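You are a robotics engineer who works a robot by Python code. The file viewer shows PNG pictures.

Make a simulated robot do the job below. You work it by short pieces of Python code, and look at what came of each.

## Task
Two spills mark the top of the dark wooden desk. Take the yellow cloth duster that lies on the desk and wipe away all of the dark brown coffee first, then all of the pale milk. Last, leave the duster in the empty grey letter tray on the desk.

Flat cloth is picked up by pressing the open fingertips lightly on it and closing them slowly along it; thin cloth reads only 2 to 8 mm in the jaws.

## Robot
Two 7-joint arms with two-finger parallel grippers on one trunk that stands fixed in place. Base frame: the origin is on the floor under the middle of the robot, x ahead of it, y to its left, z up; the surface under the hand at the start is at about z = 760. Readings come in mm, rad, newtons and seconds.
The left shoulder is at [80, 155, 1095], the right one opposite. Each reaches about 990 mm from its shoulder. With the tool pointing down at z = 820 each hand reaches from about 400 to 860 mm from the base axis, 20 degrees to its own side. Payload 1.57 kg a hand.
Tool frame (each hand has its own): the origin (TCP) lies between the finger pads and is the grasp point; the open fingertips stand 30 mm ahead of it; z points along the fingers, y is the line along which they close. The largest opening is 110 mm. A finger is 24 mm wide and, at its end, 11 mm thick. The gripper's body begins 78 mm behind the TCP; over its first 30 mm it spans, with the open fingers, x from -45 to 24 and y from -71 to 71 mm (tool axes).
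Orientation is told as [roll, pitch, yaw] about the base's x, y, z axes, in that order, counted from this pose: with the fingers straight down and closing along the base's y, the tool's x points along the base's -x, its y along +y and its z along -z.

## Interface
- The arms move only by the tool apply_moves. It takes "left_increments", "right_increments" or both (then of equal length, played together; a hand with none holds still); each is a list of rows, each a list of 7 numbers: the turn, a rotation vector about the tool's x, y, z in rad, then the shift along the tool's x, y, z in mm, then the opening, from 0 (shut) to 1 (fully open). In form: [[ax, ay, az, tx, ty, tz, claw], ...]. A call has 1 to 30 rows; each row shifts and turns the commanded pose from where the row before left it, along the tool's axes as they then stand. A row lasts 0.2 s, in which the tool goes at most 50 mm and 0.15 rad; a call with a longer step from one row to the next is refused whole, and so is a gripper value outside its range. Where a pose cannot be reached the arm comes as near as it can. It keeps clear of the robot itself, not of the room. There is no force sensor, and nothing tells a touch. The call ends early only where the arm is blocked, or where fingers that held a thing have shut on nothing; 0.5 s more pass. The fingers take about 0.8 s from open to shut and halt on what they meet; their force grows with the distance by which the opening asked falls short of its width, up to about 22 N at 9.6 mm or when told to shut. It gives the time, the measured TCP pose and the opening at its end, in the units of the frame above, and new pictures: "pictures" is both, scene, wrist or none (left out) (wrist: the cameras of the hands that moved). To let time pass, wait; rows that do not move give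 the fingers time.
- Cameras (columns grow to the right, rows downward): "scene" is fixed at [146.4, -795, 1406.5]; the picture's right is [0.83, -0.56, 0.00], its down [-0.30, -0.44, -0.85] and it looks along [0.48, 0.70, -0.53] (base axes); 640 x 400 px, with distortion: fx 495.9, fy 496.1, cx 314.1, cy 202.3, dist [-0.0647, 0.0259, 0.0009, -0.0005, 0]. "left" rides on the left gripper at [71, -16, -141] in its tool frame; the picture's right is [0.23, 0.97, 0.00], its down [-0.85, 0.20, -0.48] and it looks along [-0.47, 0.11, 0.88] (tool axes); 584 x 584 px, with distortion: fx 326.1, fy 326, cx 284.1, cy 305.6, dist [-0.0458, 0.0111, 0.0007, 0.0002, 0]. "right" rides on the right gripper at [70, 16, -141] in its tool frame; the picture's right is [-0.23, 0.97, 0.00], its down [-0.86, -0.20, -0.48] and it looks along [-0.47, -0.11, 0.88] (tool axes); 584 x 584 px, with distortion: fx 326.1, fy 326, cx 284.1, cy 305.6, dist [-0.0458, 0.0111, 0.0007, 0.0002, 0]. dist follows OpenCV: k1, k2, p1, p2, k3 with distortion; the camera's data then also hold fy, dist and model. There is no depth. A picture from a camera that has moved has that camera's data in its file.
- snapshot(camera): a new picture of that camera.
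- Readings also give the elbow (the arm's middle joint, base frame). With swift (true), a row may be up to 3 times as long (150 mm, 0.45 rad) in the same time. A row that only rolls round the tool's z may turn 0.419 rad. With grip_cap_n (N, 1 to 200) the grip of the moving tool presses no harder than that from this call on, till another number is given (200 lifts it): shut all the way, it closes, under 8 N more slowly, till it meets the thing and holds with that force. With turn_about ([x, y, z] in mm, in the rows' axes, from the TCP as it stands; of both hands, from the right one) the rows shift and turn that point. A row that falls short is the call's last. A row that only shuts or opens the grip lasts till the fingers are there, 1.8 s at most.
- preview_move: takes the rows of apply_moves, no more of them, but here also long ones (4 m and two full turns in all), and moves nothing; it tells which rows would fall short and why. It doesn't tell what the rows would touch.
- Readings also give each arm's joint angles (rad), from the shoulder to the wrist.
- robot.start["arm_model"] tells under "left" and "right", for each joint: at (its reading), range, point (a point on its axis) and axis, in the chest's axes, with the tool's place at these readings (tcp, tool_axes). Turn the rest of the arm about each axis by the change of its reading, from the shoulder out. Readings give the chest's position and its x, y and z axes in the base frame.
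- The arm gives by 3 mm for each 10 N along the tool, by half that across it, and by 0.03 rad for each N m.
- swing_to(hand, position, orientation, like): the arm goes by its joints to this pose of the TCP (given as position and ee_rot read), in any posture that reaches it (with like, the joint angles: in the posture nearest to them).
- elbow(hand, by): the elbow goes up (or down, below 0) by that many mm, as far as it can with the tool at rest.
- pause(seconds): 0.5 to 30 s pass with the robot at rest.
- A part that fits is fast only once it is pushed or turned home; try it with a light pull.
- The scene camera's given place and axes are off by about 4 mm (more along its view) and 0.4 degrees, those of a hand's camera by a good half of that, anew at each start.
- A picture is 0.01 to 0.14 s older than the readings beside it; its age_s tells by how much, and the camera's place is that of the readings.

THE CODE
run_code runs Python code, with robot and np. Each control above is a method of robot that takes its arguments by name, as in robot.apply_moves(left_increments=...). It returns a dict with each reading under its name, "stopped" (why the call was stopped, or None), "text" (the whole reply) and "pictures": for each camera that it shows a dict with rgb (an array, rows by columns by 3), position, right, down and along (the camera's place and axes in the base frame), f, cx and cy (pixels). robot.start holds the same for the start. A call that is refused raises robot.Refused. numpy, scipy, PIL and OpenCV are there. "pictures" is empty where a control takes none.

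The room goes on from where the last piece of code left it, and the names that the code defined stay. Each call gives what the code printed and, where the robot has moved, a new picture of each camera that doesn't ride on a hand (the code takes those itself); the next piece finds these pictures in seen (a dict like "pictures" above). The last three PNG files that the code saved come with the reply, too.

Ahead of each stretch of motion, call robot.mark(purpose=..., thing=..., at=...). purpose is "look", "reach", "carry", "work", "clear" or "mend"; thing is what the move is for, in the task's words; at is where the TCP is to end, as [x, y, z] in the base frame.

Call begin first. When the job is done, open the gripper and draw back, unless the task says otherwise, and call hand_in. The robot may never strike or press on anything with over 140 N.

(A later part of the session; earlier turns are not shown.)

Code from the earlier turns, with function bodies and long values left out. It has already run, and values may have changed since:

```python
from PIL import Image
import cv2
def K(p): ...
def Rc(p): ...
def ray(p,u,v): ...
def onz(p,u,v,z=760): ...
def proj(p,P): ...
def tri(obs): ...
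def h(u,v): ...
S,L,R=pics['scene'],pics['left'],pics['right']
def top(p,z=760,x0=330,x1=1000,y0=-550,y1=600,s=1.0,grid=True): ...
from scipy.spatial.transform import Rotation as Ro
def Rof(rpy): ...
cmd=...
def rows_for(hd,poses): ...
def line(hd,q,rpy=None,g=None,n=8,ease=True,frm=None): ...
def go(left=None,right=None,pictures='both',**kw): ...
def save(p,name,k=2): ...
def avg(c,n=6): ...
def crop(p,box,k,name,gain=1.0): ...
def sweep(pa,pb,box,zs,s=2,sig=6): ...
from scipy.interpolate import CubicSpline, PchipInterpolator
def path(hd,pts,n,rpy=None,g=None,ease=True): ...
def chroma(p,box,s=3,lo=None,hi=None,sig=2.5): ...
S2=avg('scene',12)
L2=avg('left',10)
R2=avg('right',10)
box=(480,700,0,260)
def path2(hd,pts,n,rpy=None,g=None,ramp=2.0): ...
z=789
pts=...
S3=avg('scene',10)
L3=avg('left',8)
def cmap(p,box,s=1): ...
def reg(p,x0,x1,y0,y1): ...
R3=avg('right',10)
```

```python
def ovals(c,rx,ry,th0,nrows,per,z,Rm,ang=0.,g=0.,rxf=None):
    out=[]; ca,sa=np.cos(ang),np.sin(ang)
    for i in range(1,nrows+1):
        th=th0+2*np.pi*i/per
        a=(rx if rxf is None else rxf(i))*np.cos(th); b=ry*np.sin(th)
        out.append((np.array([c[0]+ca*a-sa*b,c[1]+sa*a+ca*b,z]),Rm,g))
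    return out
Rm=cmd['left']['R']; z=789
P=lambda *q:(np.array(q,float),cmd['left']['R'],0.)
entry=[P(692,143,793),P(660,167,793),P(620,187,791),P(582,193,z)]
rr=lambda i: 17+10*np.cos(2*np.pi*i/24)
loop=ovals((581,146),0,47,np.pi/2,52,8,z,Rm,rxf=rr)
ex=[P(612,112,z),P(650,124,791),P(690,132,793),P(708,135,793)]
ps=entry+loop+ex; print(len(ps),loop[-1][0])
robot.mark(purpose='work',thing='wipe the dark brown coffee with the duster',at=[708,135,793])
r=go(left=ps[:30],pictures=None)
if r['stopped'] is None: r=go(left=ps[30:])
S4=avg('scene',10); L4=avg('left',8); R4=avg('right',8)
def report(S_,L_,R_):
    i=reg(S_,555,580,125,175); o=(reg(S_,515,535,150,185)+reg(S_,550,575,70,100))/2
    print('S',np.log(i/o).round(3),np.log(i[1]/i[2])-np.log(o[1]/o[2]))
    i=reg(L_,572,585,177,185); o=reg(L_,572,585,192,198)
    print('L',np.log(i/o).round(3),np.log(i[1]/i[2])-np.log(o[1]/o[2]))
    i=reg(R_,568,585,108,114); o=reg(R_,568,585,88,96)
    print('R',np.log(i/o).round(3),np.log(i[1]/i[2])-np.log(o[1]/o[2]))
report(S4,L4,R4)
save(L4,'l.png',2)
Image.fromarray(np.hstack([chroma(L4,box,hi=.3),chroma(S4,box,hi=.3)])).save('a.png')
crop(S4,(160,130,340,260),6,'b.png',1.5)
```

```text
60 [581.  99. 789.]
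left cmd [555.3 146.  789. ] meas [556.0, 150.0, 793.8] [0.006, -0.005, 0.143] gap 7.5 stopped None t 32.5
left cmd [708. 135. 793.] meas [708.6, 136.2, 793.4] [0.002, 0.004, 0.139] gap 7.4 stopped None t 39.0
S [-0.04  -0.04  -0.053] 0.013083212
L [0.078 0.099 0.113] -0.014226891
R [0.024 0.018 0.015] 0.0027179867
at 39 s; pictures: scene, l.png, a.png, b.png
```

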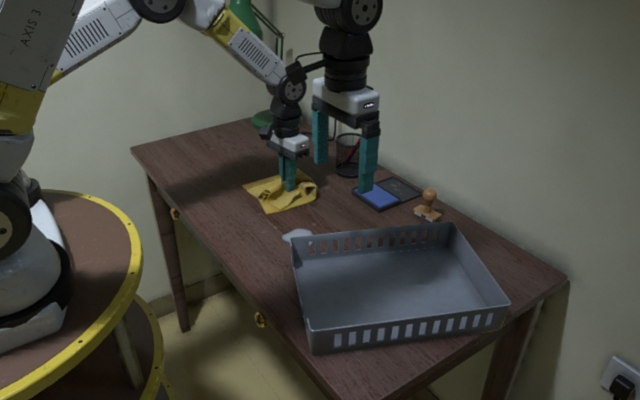

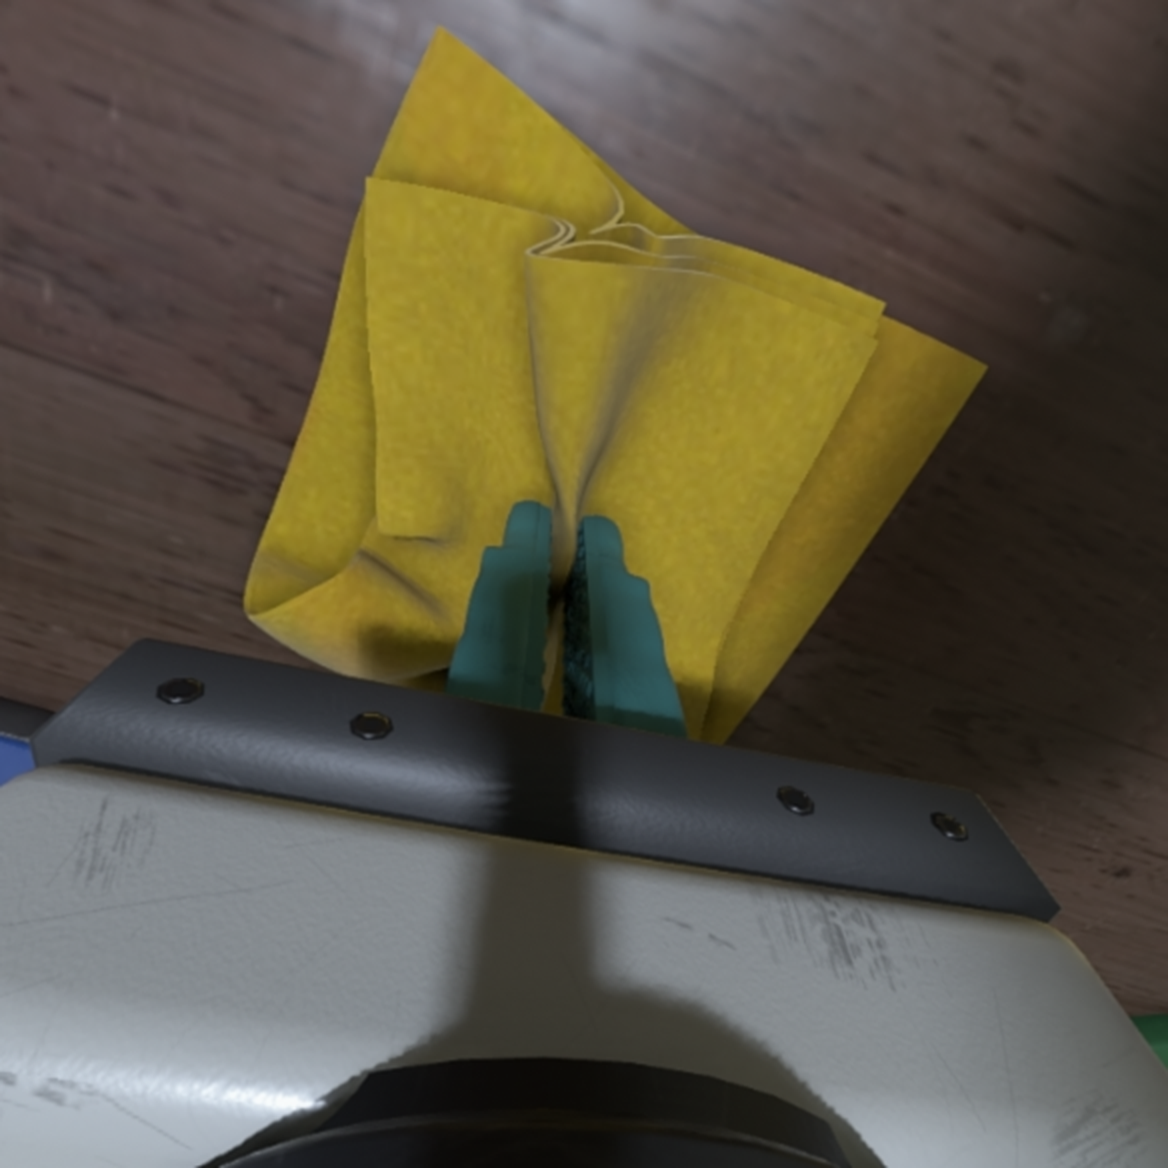

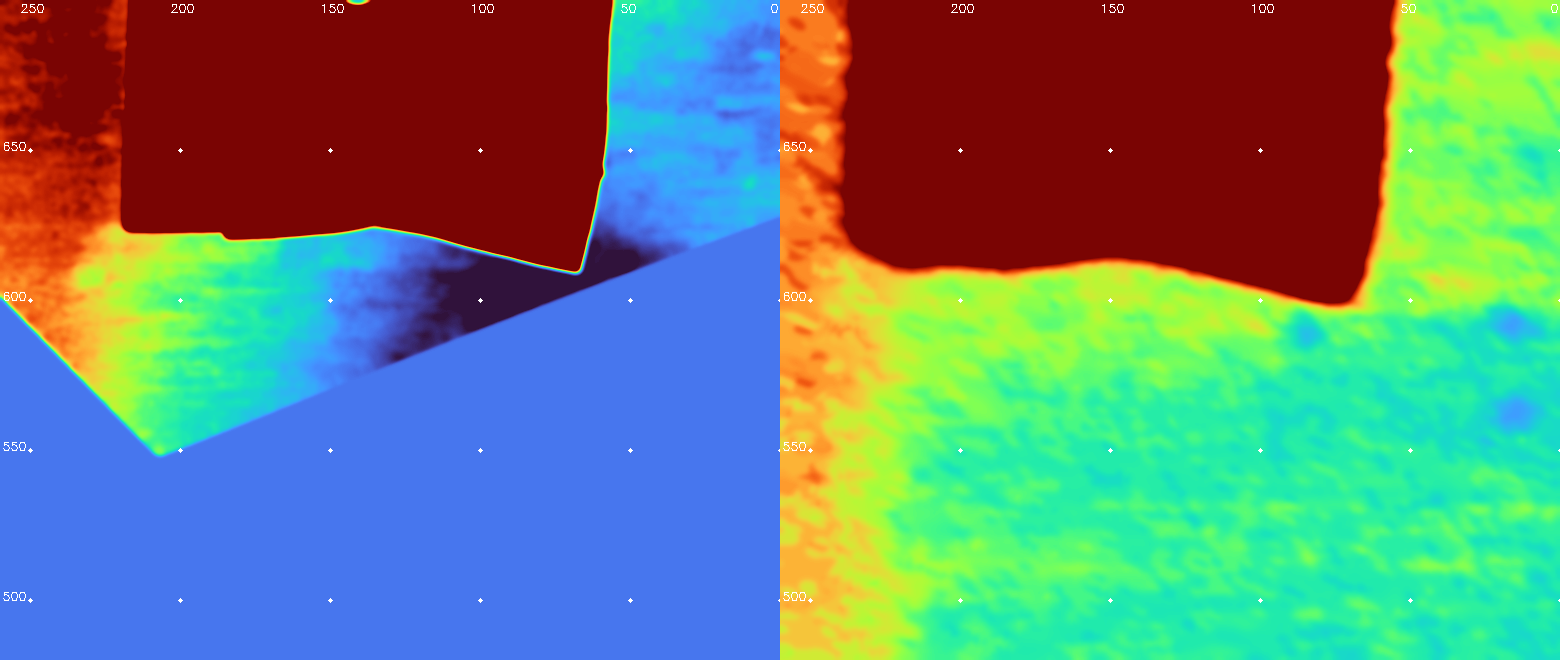

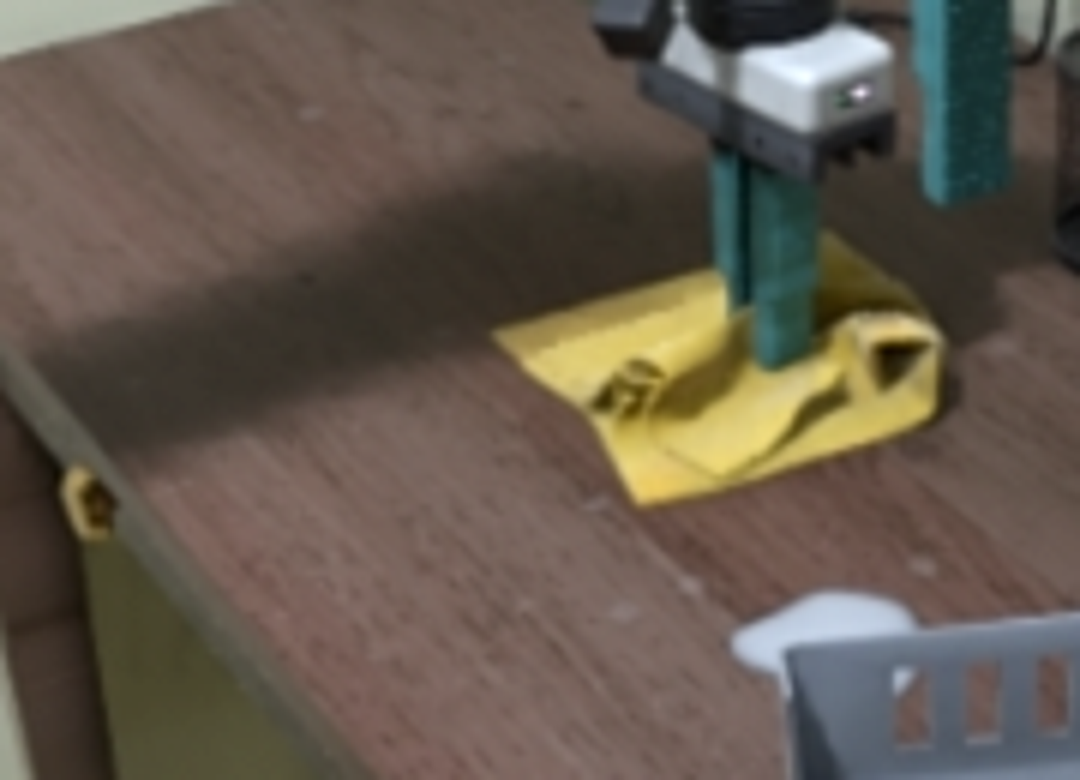

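```python
crop(L4,(250,0,584,200),4,'b.png',1.9)
print(robot.preview_move(right_increments=rows_for('right',[((590,-600,1130),Rof([0,0,0]),1)]*5),
  left_increments=rows_for('left',[((620,-20,790),Rof([0,0,-.12]),0),((615,-72,790),Rof([0,0,-.12]),0),((630,0,1050),Rof([0,0,-.12]),0),((655,-300,1050),Rof([0,0,-.3]),0),((655,-300,810),Rof([0,0,-.3]),0)]))['text'])
# milk outline and tray wall
a=top(R4,760,540,700,-130,20,s=2,grid=False).astype(float)
m=(a[...,2]>105).astype(np.uint8); n,lab,st,cen=cv2.connectedComponentsWithStats(m)
k=lab[int((700-613)*2),int((20+53)*2)]; ii,jj=np.nonzero(lab==k); M=np.stack([700-ii/2,20-jj/2],1)
t1=np.array([551.7,-118.4]); t3=onz(S,*h(906,445),827)[:2]; t4=onz(S,*h(1021,607),827)[:2]; print(t3,t4)
u=(t3-t1)/np.linalg.norm(t3-t1); nn=np.array([-u[1],u[0]]); print(u,nn)
print(M.min(0),M.max(0),M.mean(0),((M-t1)@nn).min(),((M-t1)@nn).max(),((M-t1)@u).min(),((M-t1)@u).max())
Image.fromarray(np.clip(top(L4,760,580,860,-60,260,s=3)*1.5,0,255).astype(np.uint8)).save('a.png')
# where would the left camera see the milk place from candidate exits
def camat(p,Rm):
    Rt=Rof(r['left_ee_rot']); pt=np.array(r['left_position']); D=Rm@Rt.T
    q=dict(L4); q['position']=np.array(p)+D@(L4['position']-pt)
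    for k in ('right','down','along'): q[k]=D@L4[k]
    return q
M3=np.c_[M,np.full(len(M),760)]
for e in [(640,70,793),(670,60,793),(690,40,793),(710,10,793),(730,-40,793)]:
  for yw in (-.12,.14):
    uv=proj(camat(e,Rof([0,0,yw])),M3); print(e,yw,uv.min(0).round(),uv.max(0).round())
```

```text
left hand would fall short: row 4 (row 4: the arm is stretched; short by 21.0 mm and 0.017 rad; no clear posture reaches the last pose from here)
[ 858.5340965  -261.13807536] [ 757.64321643 -481.62860782]
[ 0.90669338 -0.42179037] [0.42179037 0.90669338]
[581.  -92.5] [647.  -22.5] [614.35891254 -54.26882279] 46.238793147644365 118.6495973511993 -8.12629804765026 59.89882181721906
(640, 70, 793) -0.12 [-19. 136.] [121. 263.]
(640, 70, 793) 0.14 [-15.  72.] [133. 211.]
(670, 60, 793) -0.12 [-17.  64.] [134. 212.]
(670, 60, 793) 0.14 [7. 0.] [168. 161.]
(690, 40, 793) -0.12 [14. 12.] [172. 176.]
(690, 40, 793) 0.14 [ 58. -38.] [226. 134.]
(710, 10, 793) -0.12 [ 73. -43.] [237. 139.]
(710, 10, 793) 0.14 [139. -66.] [312. 115.]
(730, -40, 793) -0.12 [191. -96.] [362. 104.]
(730, -40, 793) 0.14 [271. -67.] [446. 114.]
at 39 s; pictures: scene, b.png, a.png
```

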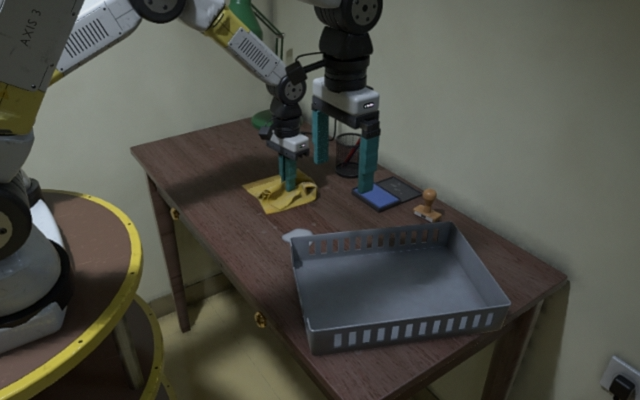

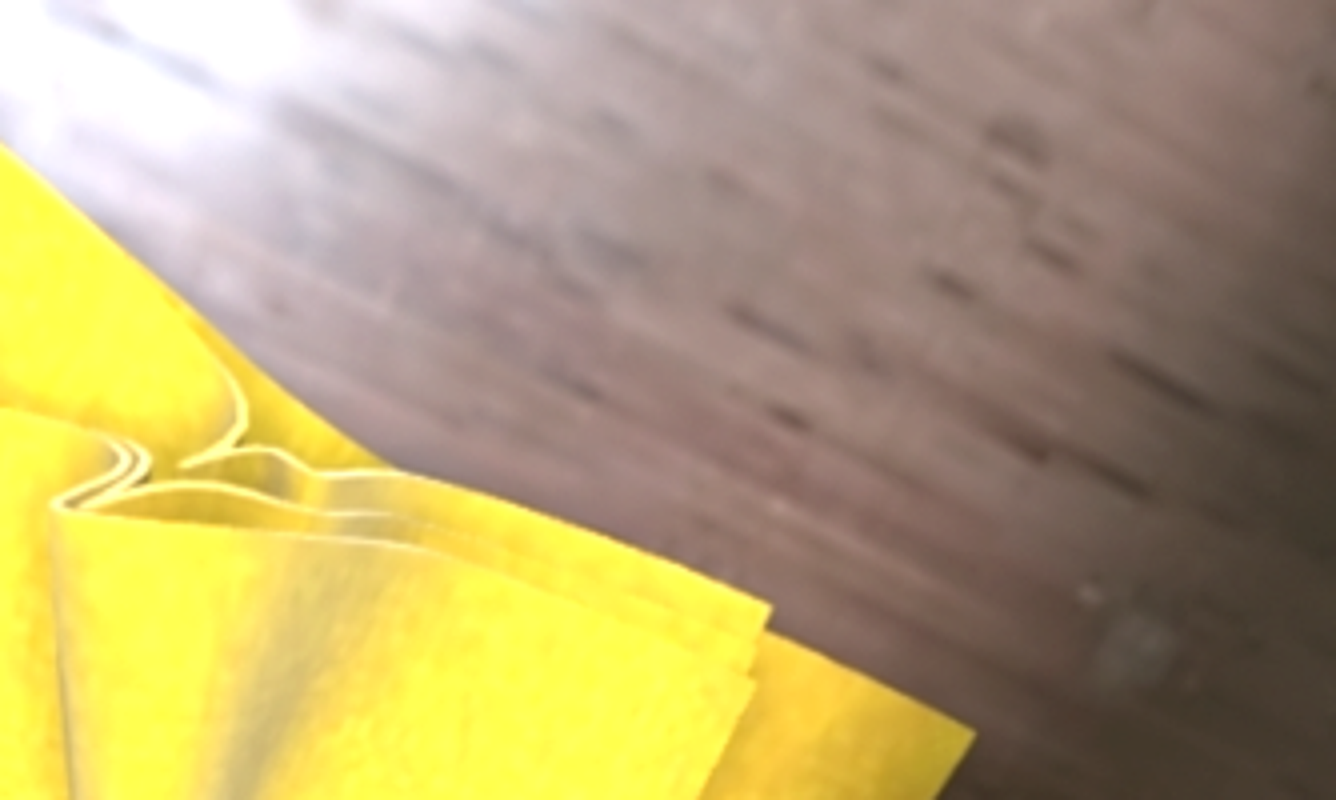

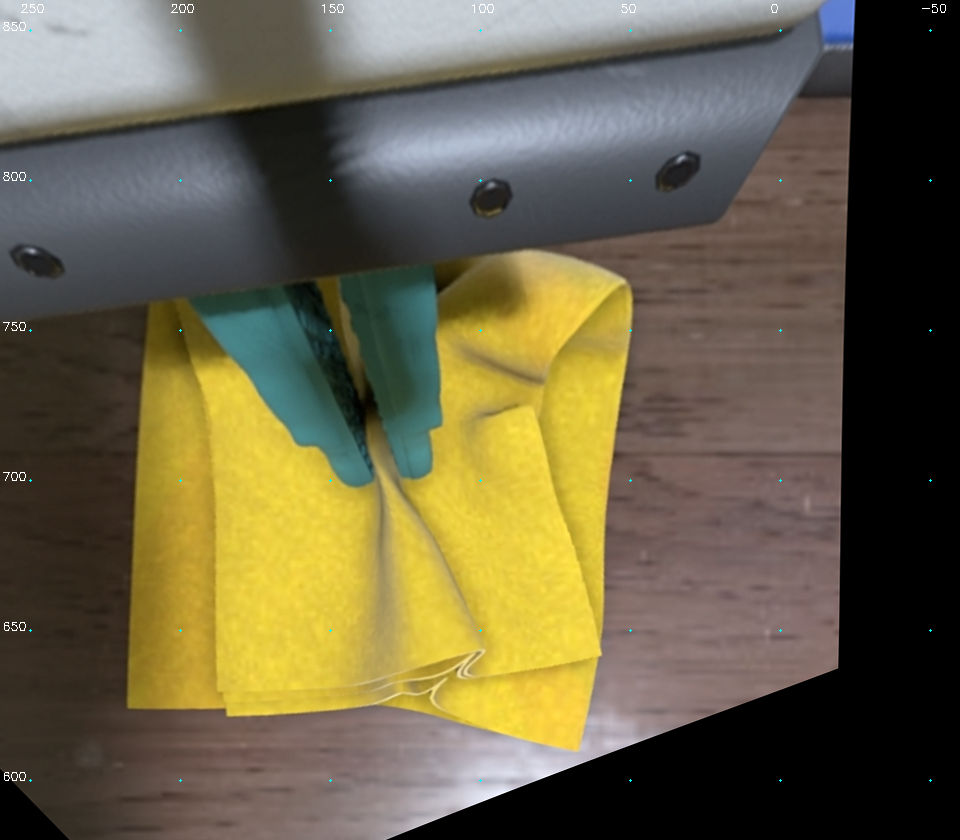

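```python
def T(a,b,z): q=t1+a*u+b*nn; return np.array([q[0],q[1],z])
print(T(26,100,791))
robot.mark(purpose='work',thing='wipe the pale milk with the duster',at=[float(v) for v in T(26,100,791).round()])
lp=path2('left',[(672,70,795),T(26,140,793),T(26,100,791)],14,rpy=[0,0,-.17],ramp=2.5)
rp=path2('right',[(590,-600,1130)],11,ramp=2.5); rp+= [rp[-1]]*3
r=go(left=lp,right=rp)
save(r['pictures']['left'],'l.png',1.5); save(r['pictures']['right'],'r.png',1.2)
crop(avg('scene'),(220,160,400,290),6,'a.png',1.4)
```

```text
[617.45306504 -38.69721186 791.        ]
left cmd [617.5 -38.7 791. ] meas [617.4, -38.4, 793.3] [0.005, 0.0, -0.17] gap 7.4 stopped None t 42.9
right cmd [ 590. -600. 1130.] meas [586.9, -599.8, 1130.6] [0.001, -0.001, 0.001] gap 109.9 stopped None t 42.9
at 43 s; pictures: scene, l.png, r.png, a.png
```

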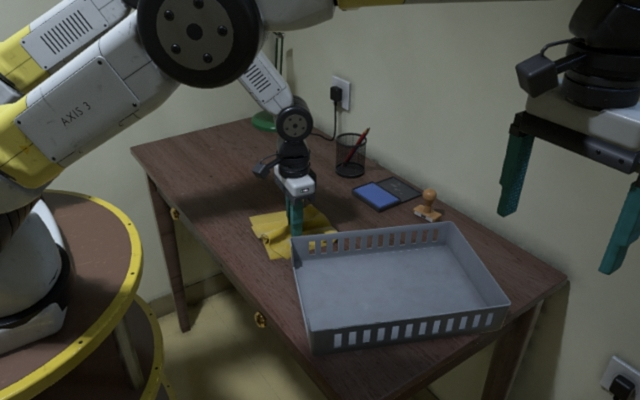

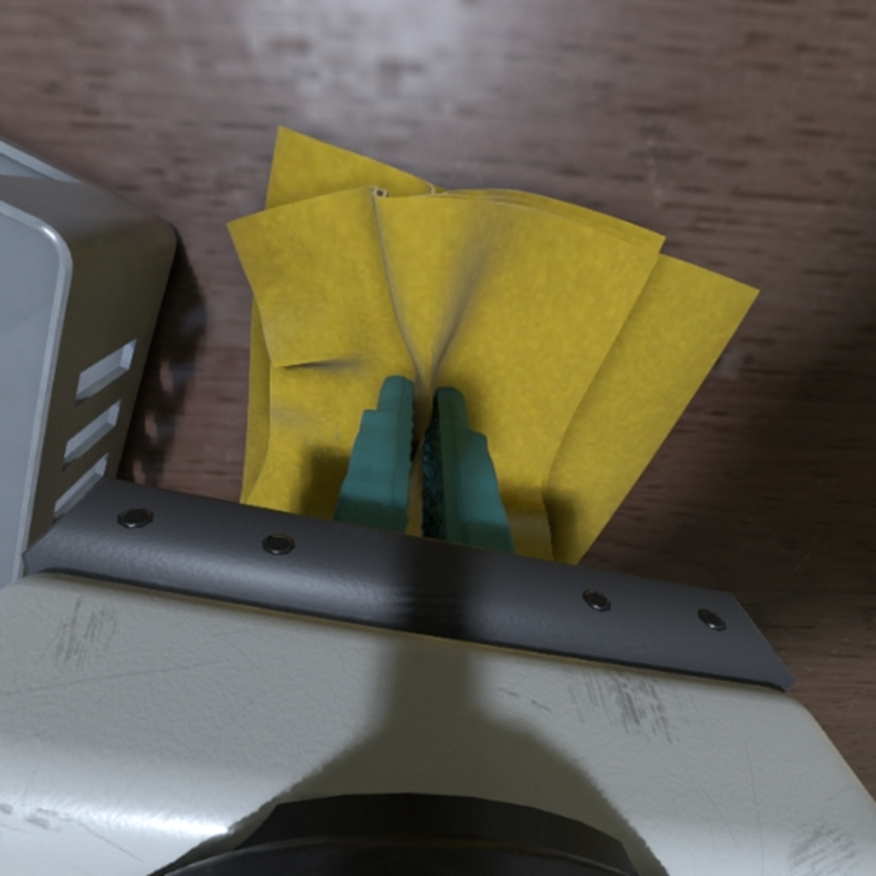

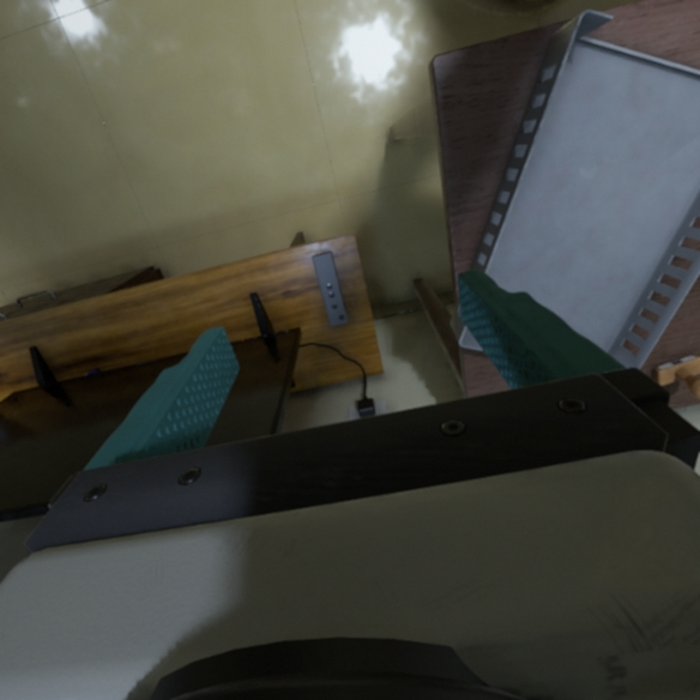

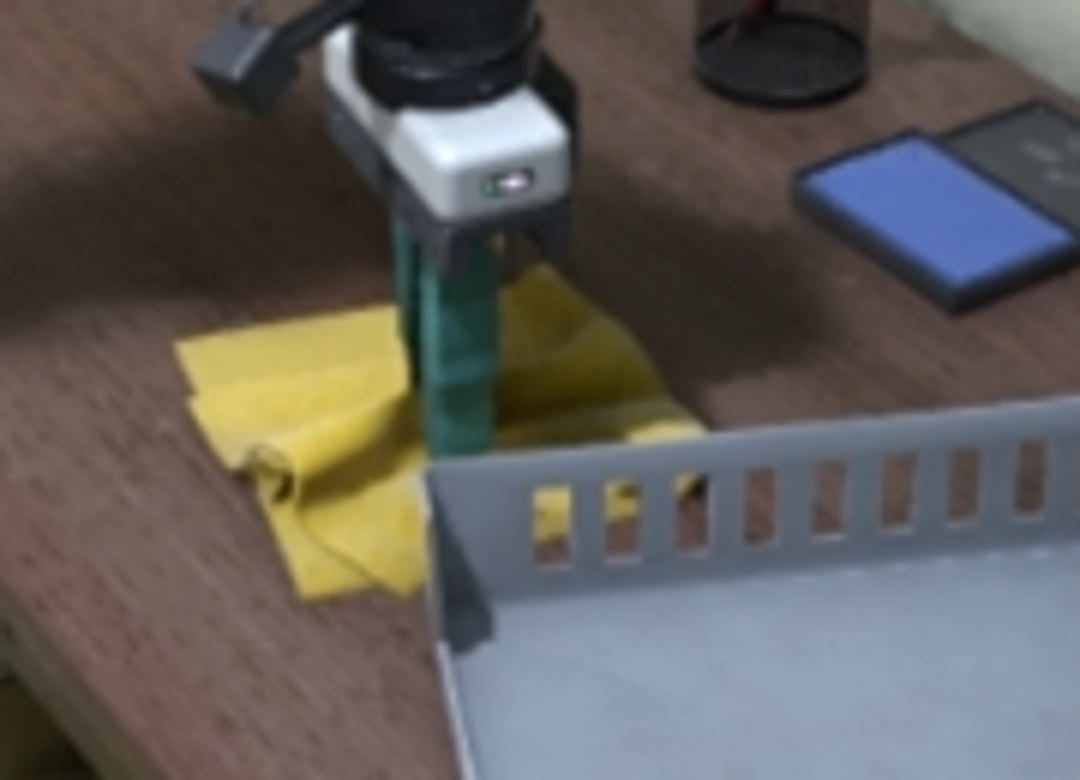

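```python
Rm=cmd['left']['R']; z=789
ps=[]
for i in range(1,85):
    th=2*np.pi*(i-2)/8
    k=min(1,i/5)
    rn=21+6*np.cos(2*np.pi*(i-14)/16)
    ps.append((T(26+k*42*np.cos(th),100+k*(-7+rn*np.sin(th)),z),Rm,0.))
ps=ps[:83]
ps+=[(T(48,135,790),Rm,0.),(T(45,168,792),Rm,0.),(T(44,197,793),Rm,0.),(T(44,210,793.5),Rm,0.)]
print([ (round(float((p[0][:2]-t1)@u)),round(float((p[0][:2]-t1)@nn))) for p in ps[:18]+ps[-8:]], ps[-1][0])
robot.mark(purpose='work',thing='wipe the pale milk with the duster',at=[float(v) for v in ps[-1][0].round()])
for k in range(0,len(ps),29):
    r=go(left=ps[k:k+29],pictures=None)
    if r['stopped']: break
S5=avg('scene',8); L5=avg('left',8)
save(L5,'l.png',2)
crop(L5,(0,0,260,260),4,'b.png',2.0)
crop(S5,(200,150,380,280),6,'a.png',1.5)
```

```text
[(32, 95), (43, 97), (44, 104), (26, 108), (-4, 104), (-16, 93), (-4, 82), (26, 76), (56, 80), (68, 93), (56, 109), (26, 118), (-4, 112), (-16, 93), (-4, 74), (26, 68), (56, 77), (68, 93), (26, 68), (56, 77), (68, 93), (56, 106), (48, 135), (45, 168), (44, 197), (44, 210)] [680.17048678  53.44683304 793.5       ]
left cmd [595.5 -15.5 789. ] meas [596.1, -17.6, 793.5] [0.0, -0.006, -0.172] gap 7.4 stopped None t 49.2
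left cmd [652.6 -62.8 789. ] meas [650.5, -64.7, 793.4] [0.0, 0.007, -0.171] gap 7.4 stopped None t 55.3
left cmd [680.2  53.4 793.5] meas [679.4, 52.8, 794.3] [-0.003, 0.002, -0.168] gap 7.4 stopped None t 61.6
at 62 s; pictures: scene, l.png, b.png, a.png
```

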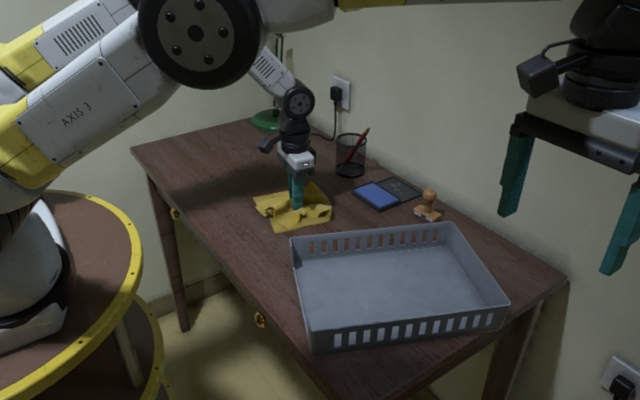

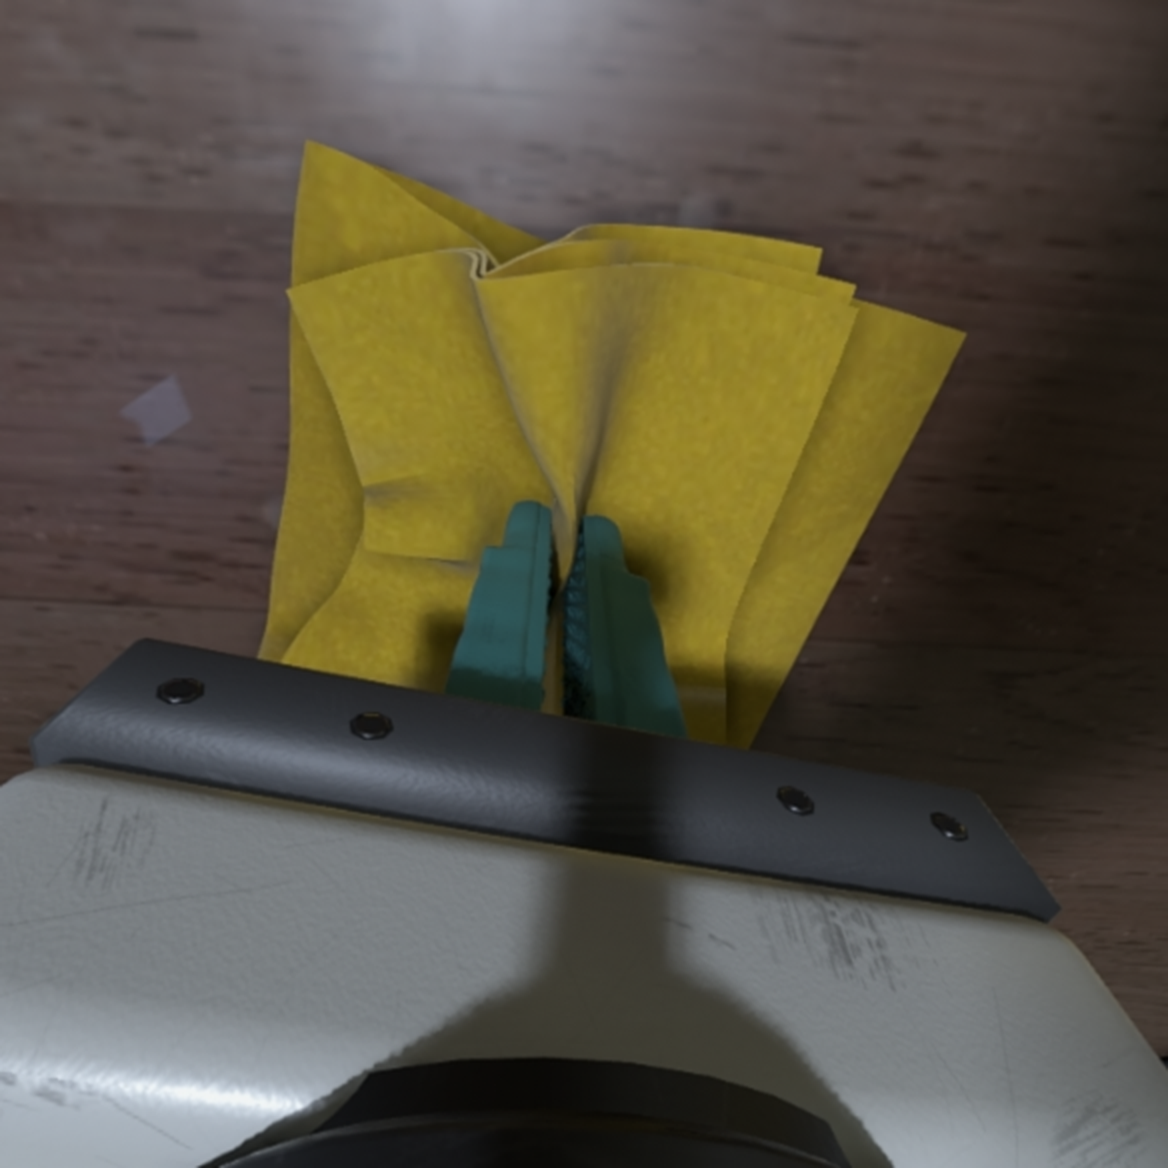

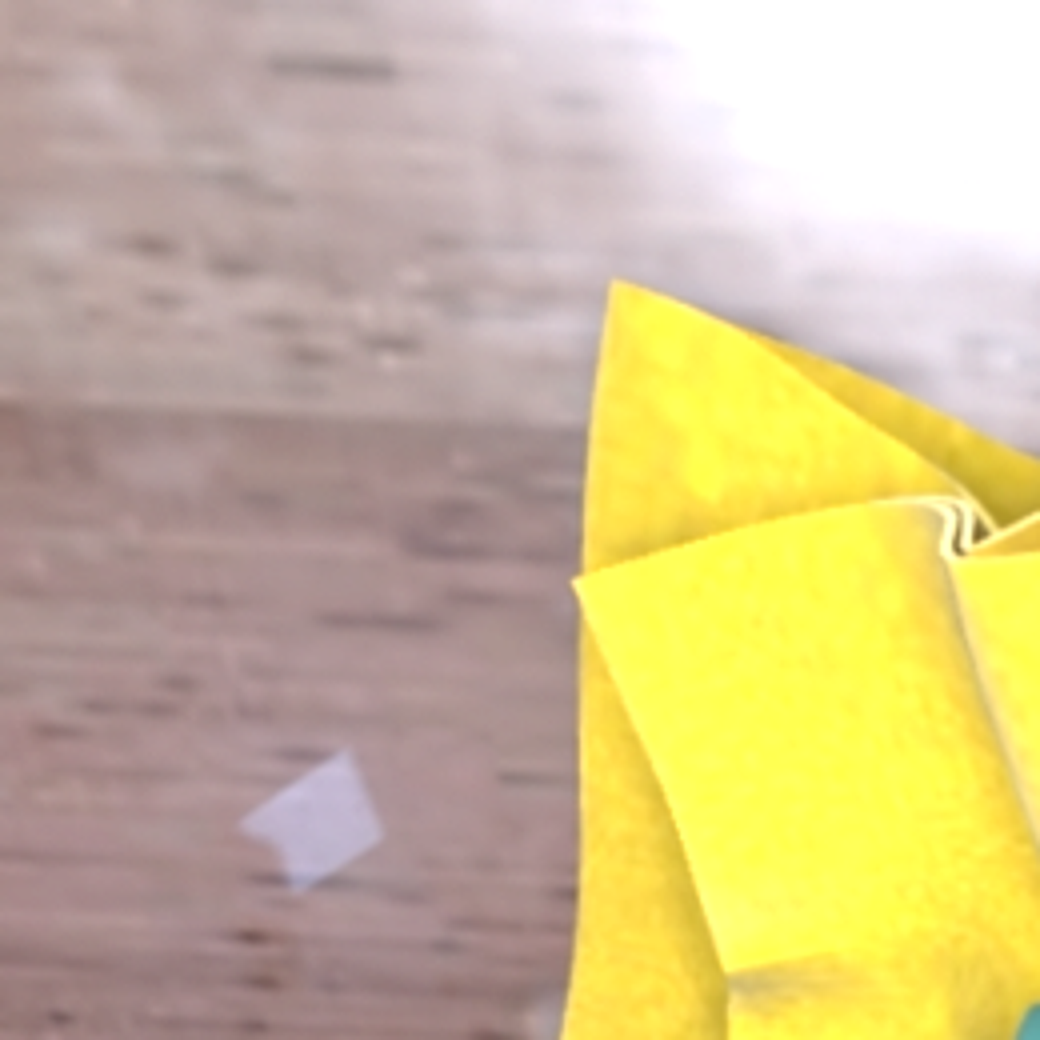

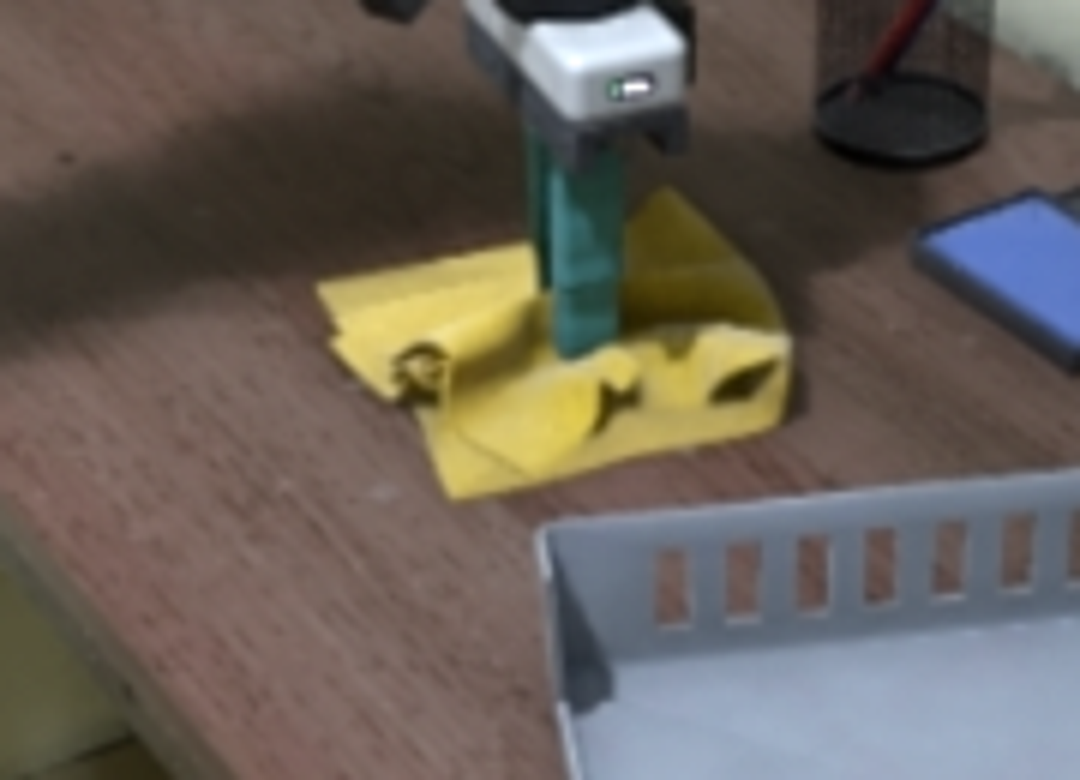

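```python
print('patch',onz(L5,78,205),ray(L5,78,205))
Rr=avg('right',3)
print('floor glints',ray(Rr,308,46),ray(Rr,63,15),ray(R,20,22),'desk gloss',ray(L5,250,5))
print('milk glints',ray(L2,16,52),onz(L2,16,52),ray(L,18,166))
bx=(530,730,-120,60)
def stretch(a,lo=40,hi=130): return (np.clip((a.astype(float)-lo)/(hi-lo),0,1)*255).astype(np.uint8)
A=stretch(top(L5,760,*bx,s=4)); B=stretch(top(R4,760,*bx,s=4))
Image.fromarray(np.hstack([A,B])).save('a.png')
a=cv2.GaussianBlur(top(L5,760,*bx,s=4,grid=False).astype(np.float32),(0,0),2.5)+1
c=np.log(a[...,0]/a[...,2]); 
Image.fromarray(np.hstack([cv2.applyColorMap((np.clip(c/.35,0,1)*255).astype(np.uint8),cv2.COLORMAP_TURBO)[...,::-1],stretch(top(S5,760,*bx,s=4))])).save('b.png')
d=np.stack([S4['rgb'].mean(2),S5['rgb'].mean(2),S5['rgb'].mean(2)],2)
Image.fromarray(np.clip(d*1.5,0,255).astype(np.uint8)).crop((270,170,540,370)).resize((1080,800),Image.BICUBIC).save('c.png')
```

```text
patch [647.43148184 -61.51120609 760.        ] [ 0.19107561 -0.51426727 -0.83607373]
floor glints [-0.16845058  0.09975644 -0.9806493 ] [-0.32074372 -0.39707941 -0.8599136 ] [-0.31908712 -0.47144523 -0.82214524] desk gloss [-0.2584152  -0.09401716 -0.96144805]
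milk glints [ 0.05523828 -0.57200051 -0.8183912 ] [650.35108549 -43.28421198 760.        ] [ 0.1998167  -0.58056053 -0.78931791]
at 62 s; pictures: a.png, b.png, c.png
```

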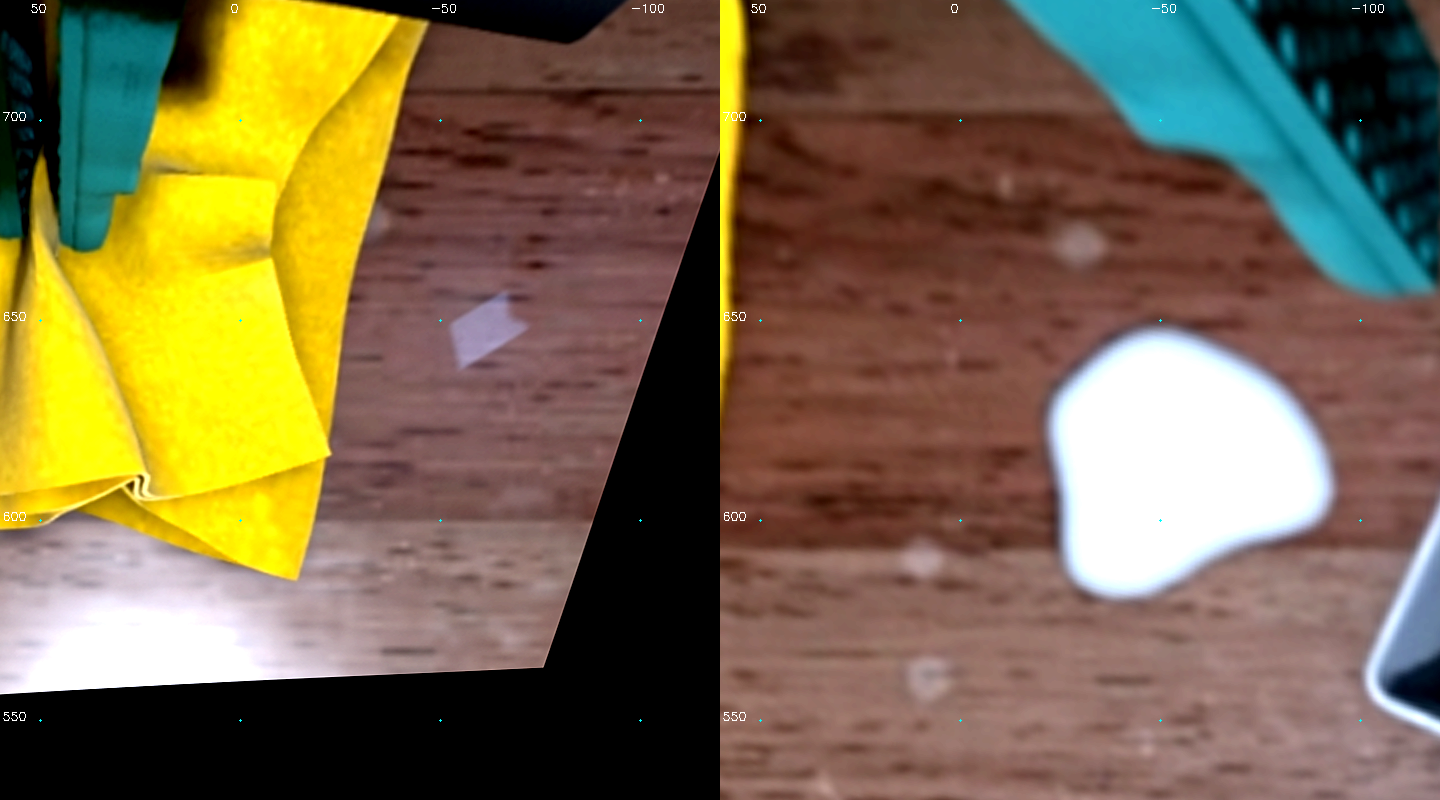

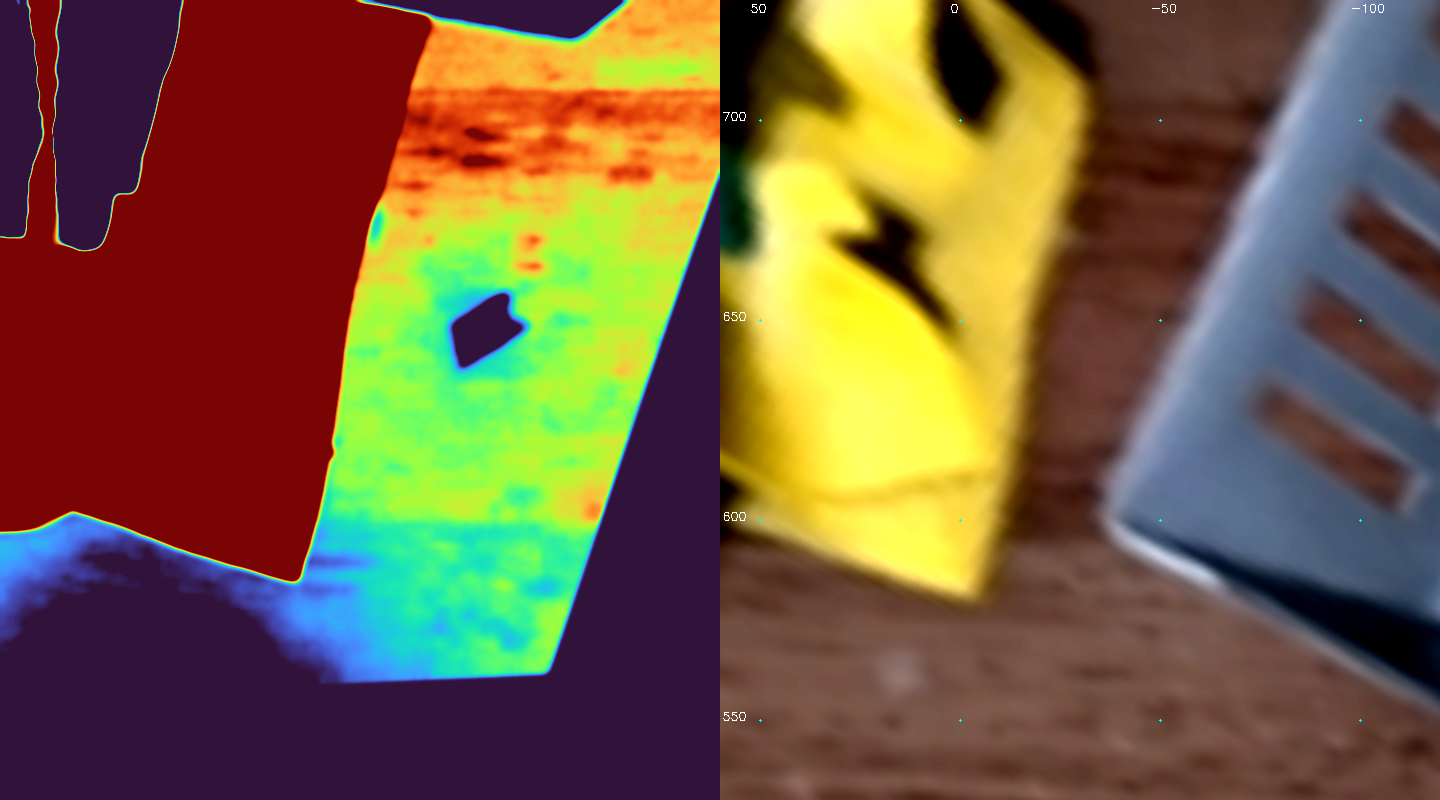

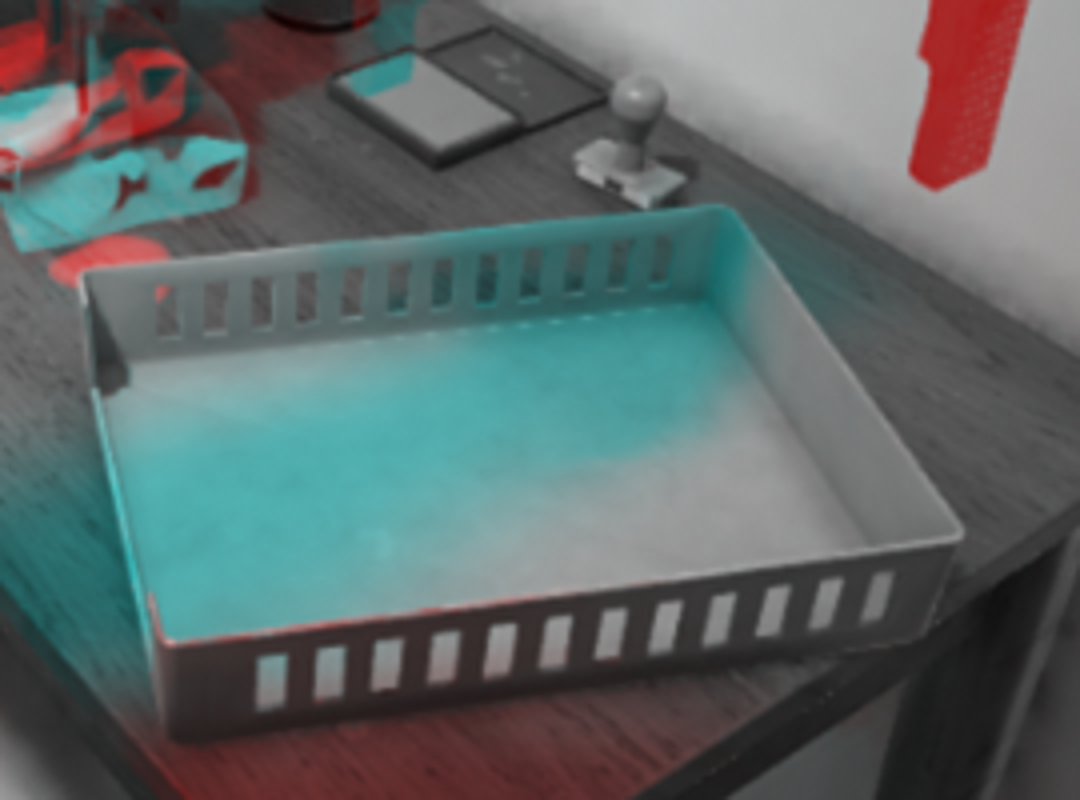

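```python
def glint(p):
    i=reg(p,644,650,-64,-57); o=(reg(p,653,659,-54,-47)+reg(p,634,640,-73,-66))/2
    return i.round(1),o.round(1),(i-o).round(1)
print(glint(L5))
robot.pause(seconds=4)
L6=avg('left',6); print(glint(L6))
Image.fromarray(np.hstack([stretch(top(L5,760,*bx,s=4)),stretch(top(L6,760,*bx,s=4))])).save('a.png')
```

```text
(array([ 97.1,  91.6, 103.7], dtype=float32), array([84.2, 71.7, 73.2], dtype=float32), array([12.8, 19.9, 30.5], dtype=float32))
(array([94.8, 86.2, 94.8], dtype=float32), array([86.2, 73.1, 74.6], dtype=float32), array([ 8.6, 13.1, 20.2], dtype=float32))
at 66 s; pictures: scene, a.png
```

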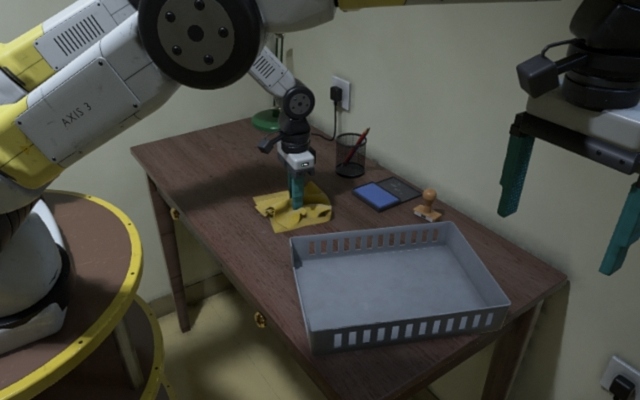

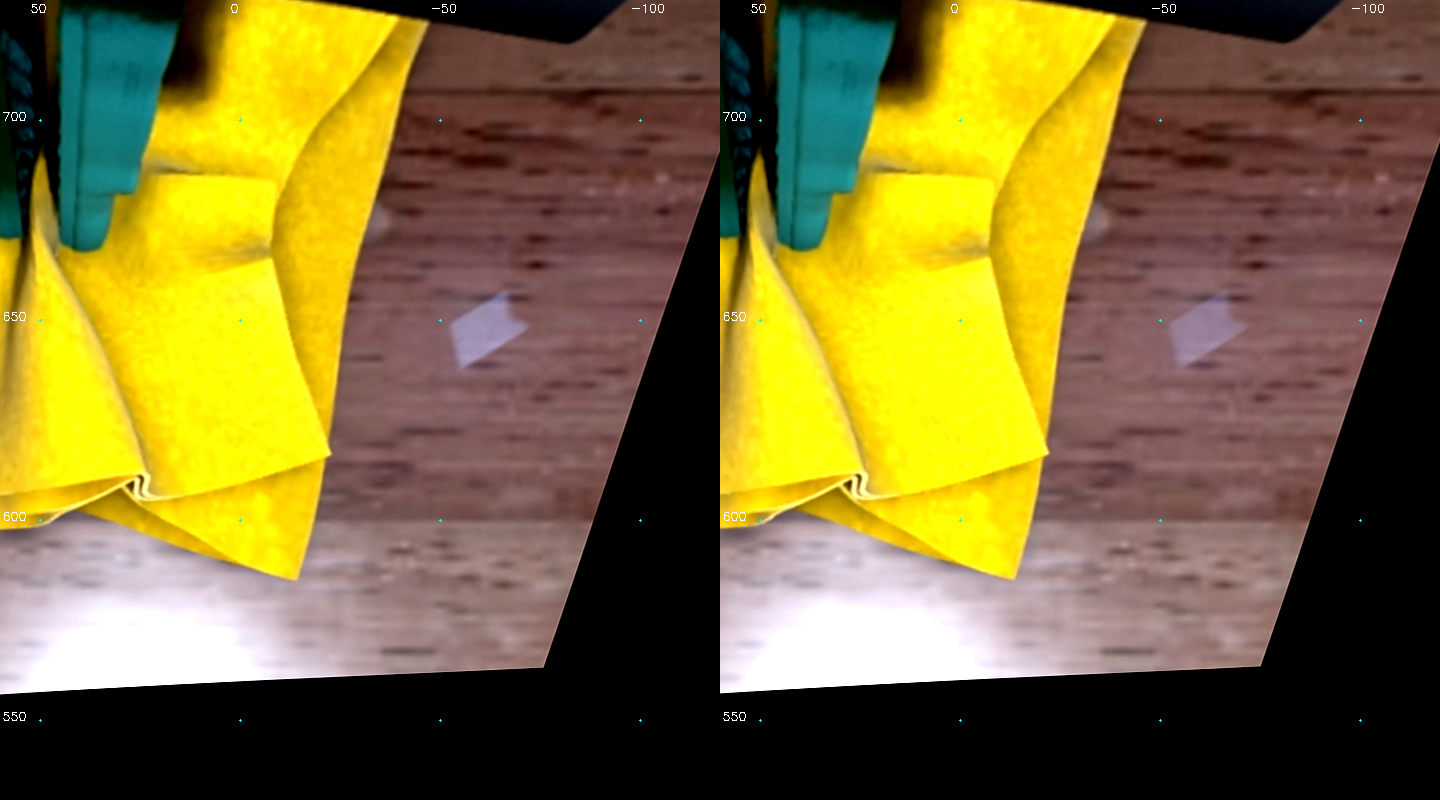

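```python
robot.mark(purpose='carry',thing='yellow cloth duster to the grey letter tray',at=[652,-298,815])
r=go(left=path2('left',[(676,46,870),(662,-5,990)],9,rpy=[0,0,-.27],ramp=2.5))
L7=avg('left',5); S7=avg('scene',5)
save(L7,'l.png',2); crop(S7,(190,60,430,300),4,'a.png',1.4)
```

```text
left cmd [662.  -5. 990.] meas [659.1, -2.4, 991.9] [-0.002, -0.001, -0.274] gap 7.4 stopped None t 68.4
at 69 s; pictures: scene, l.png, a.png
```

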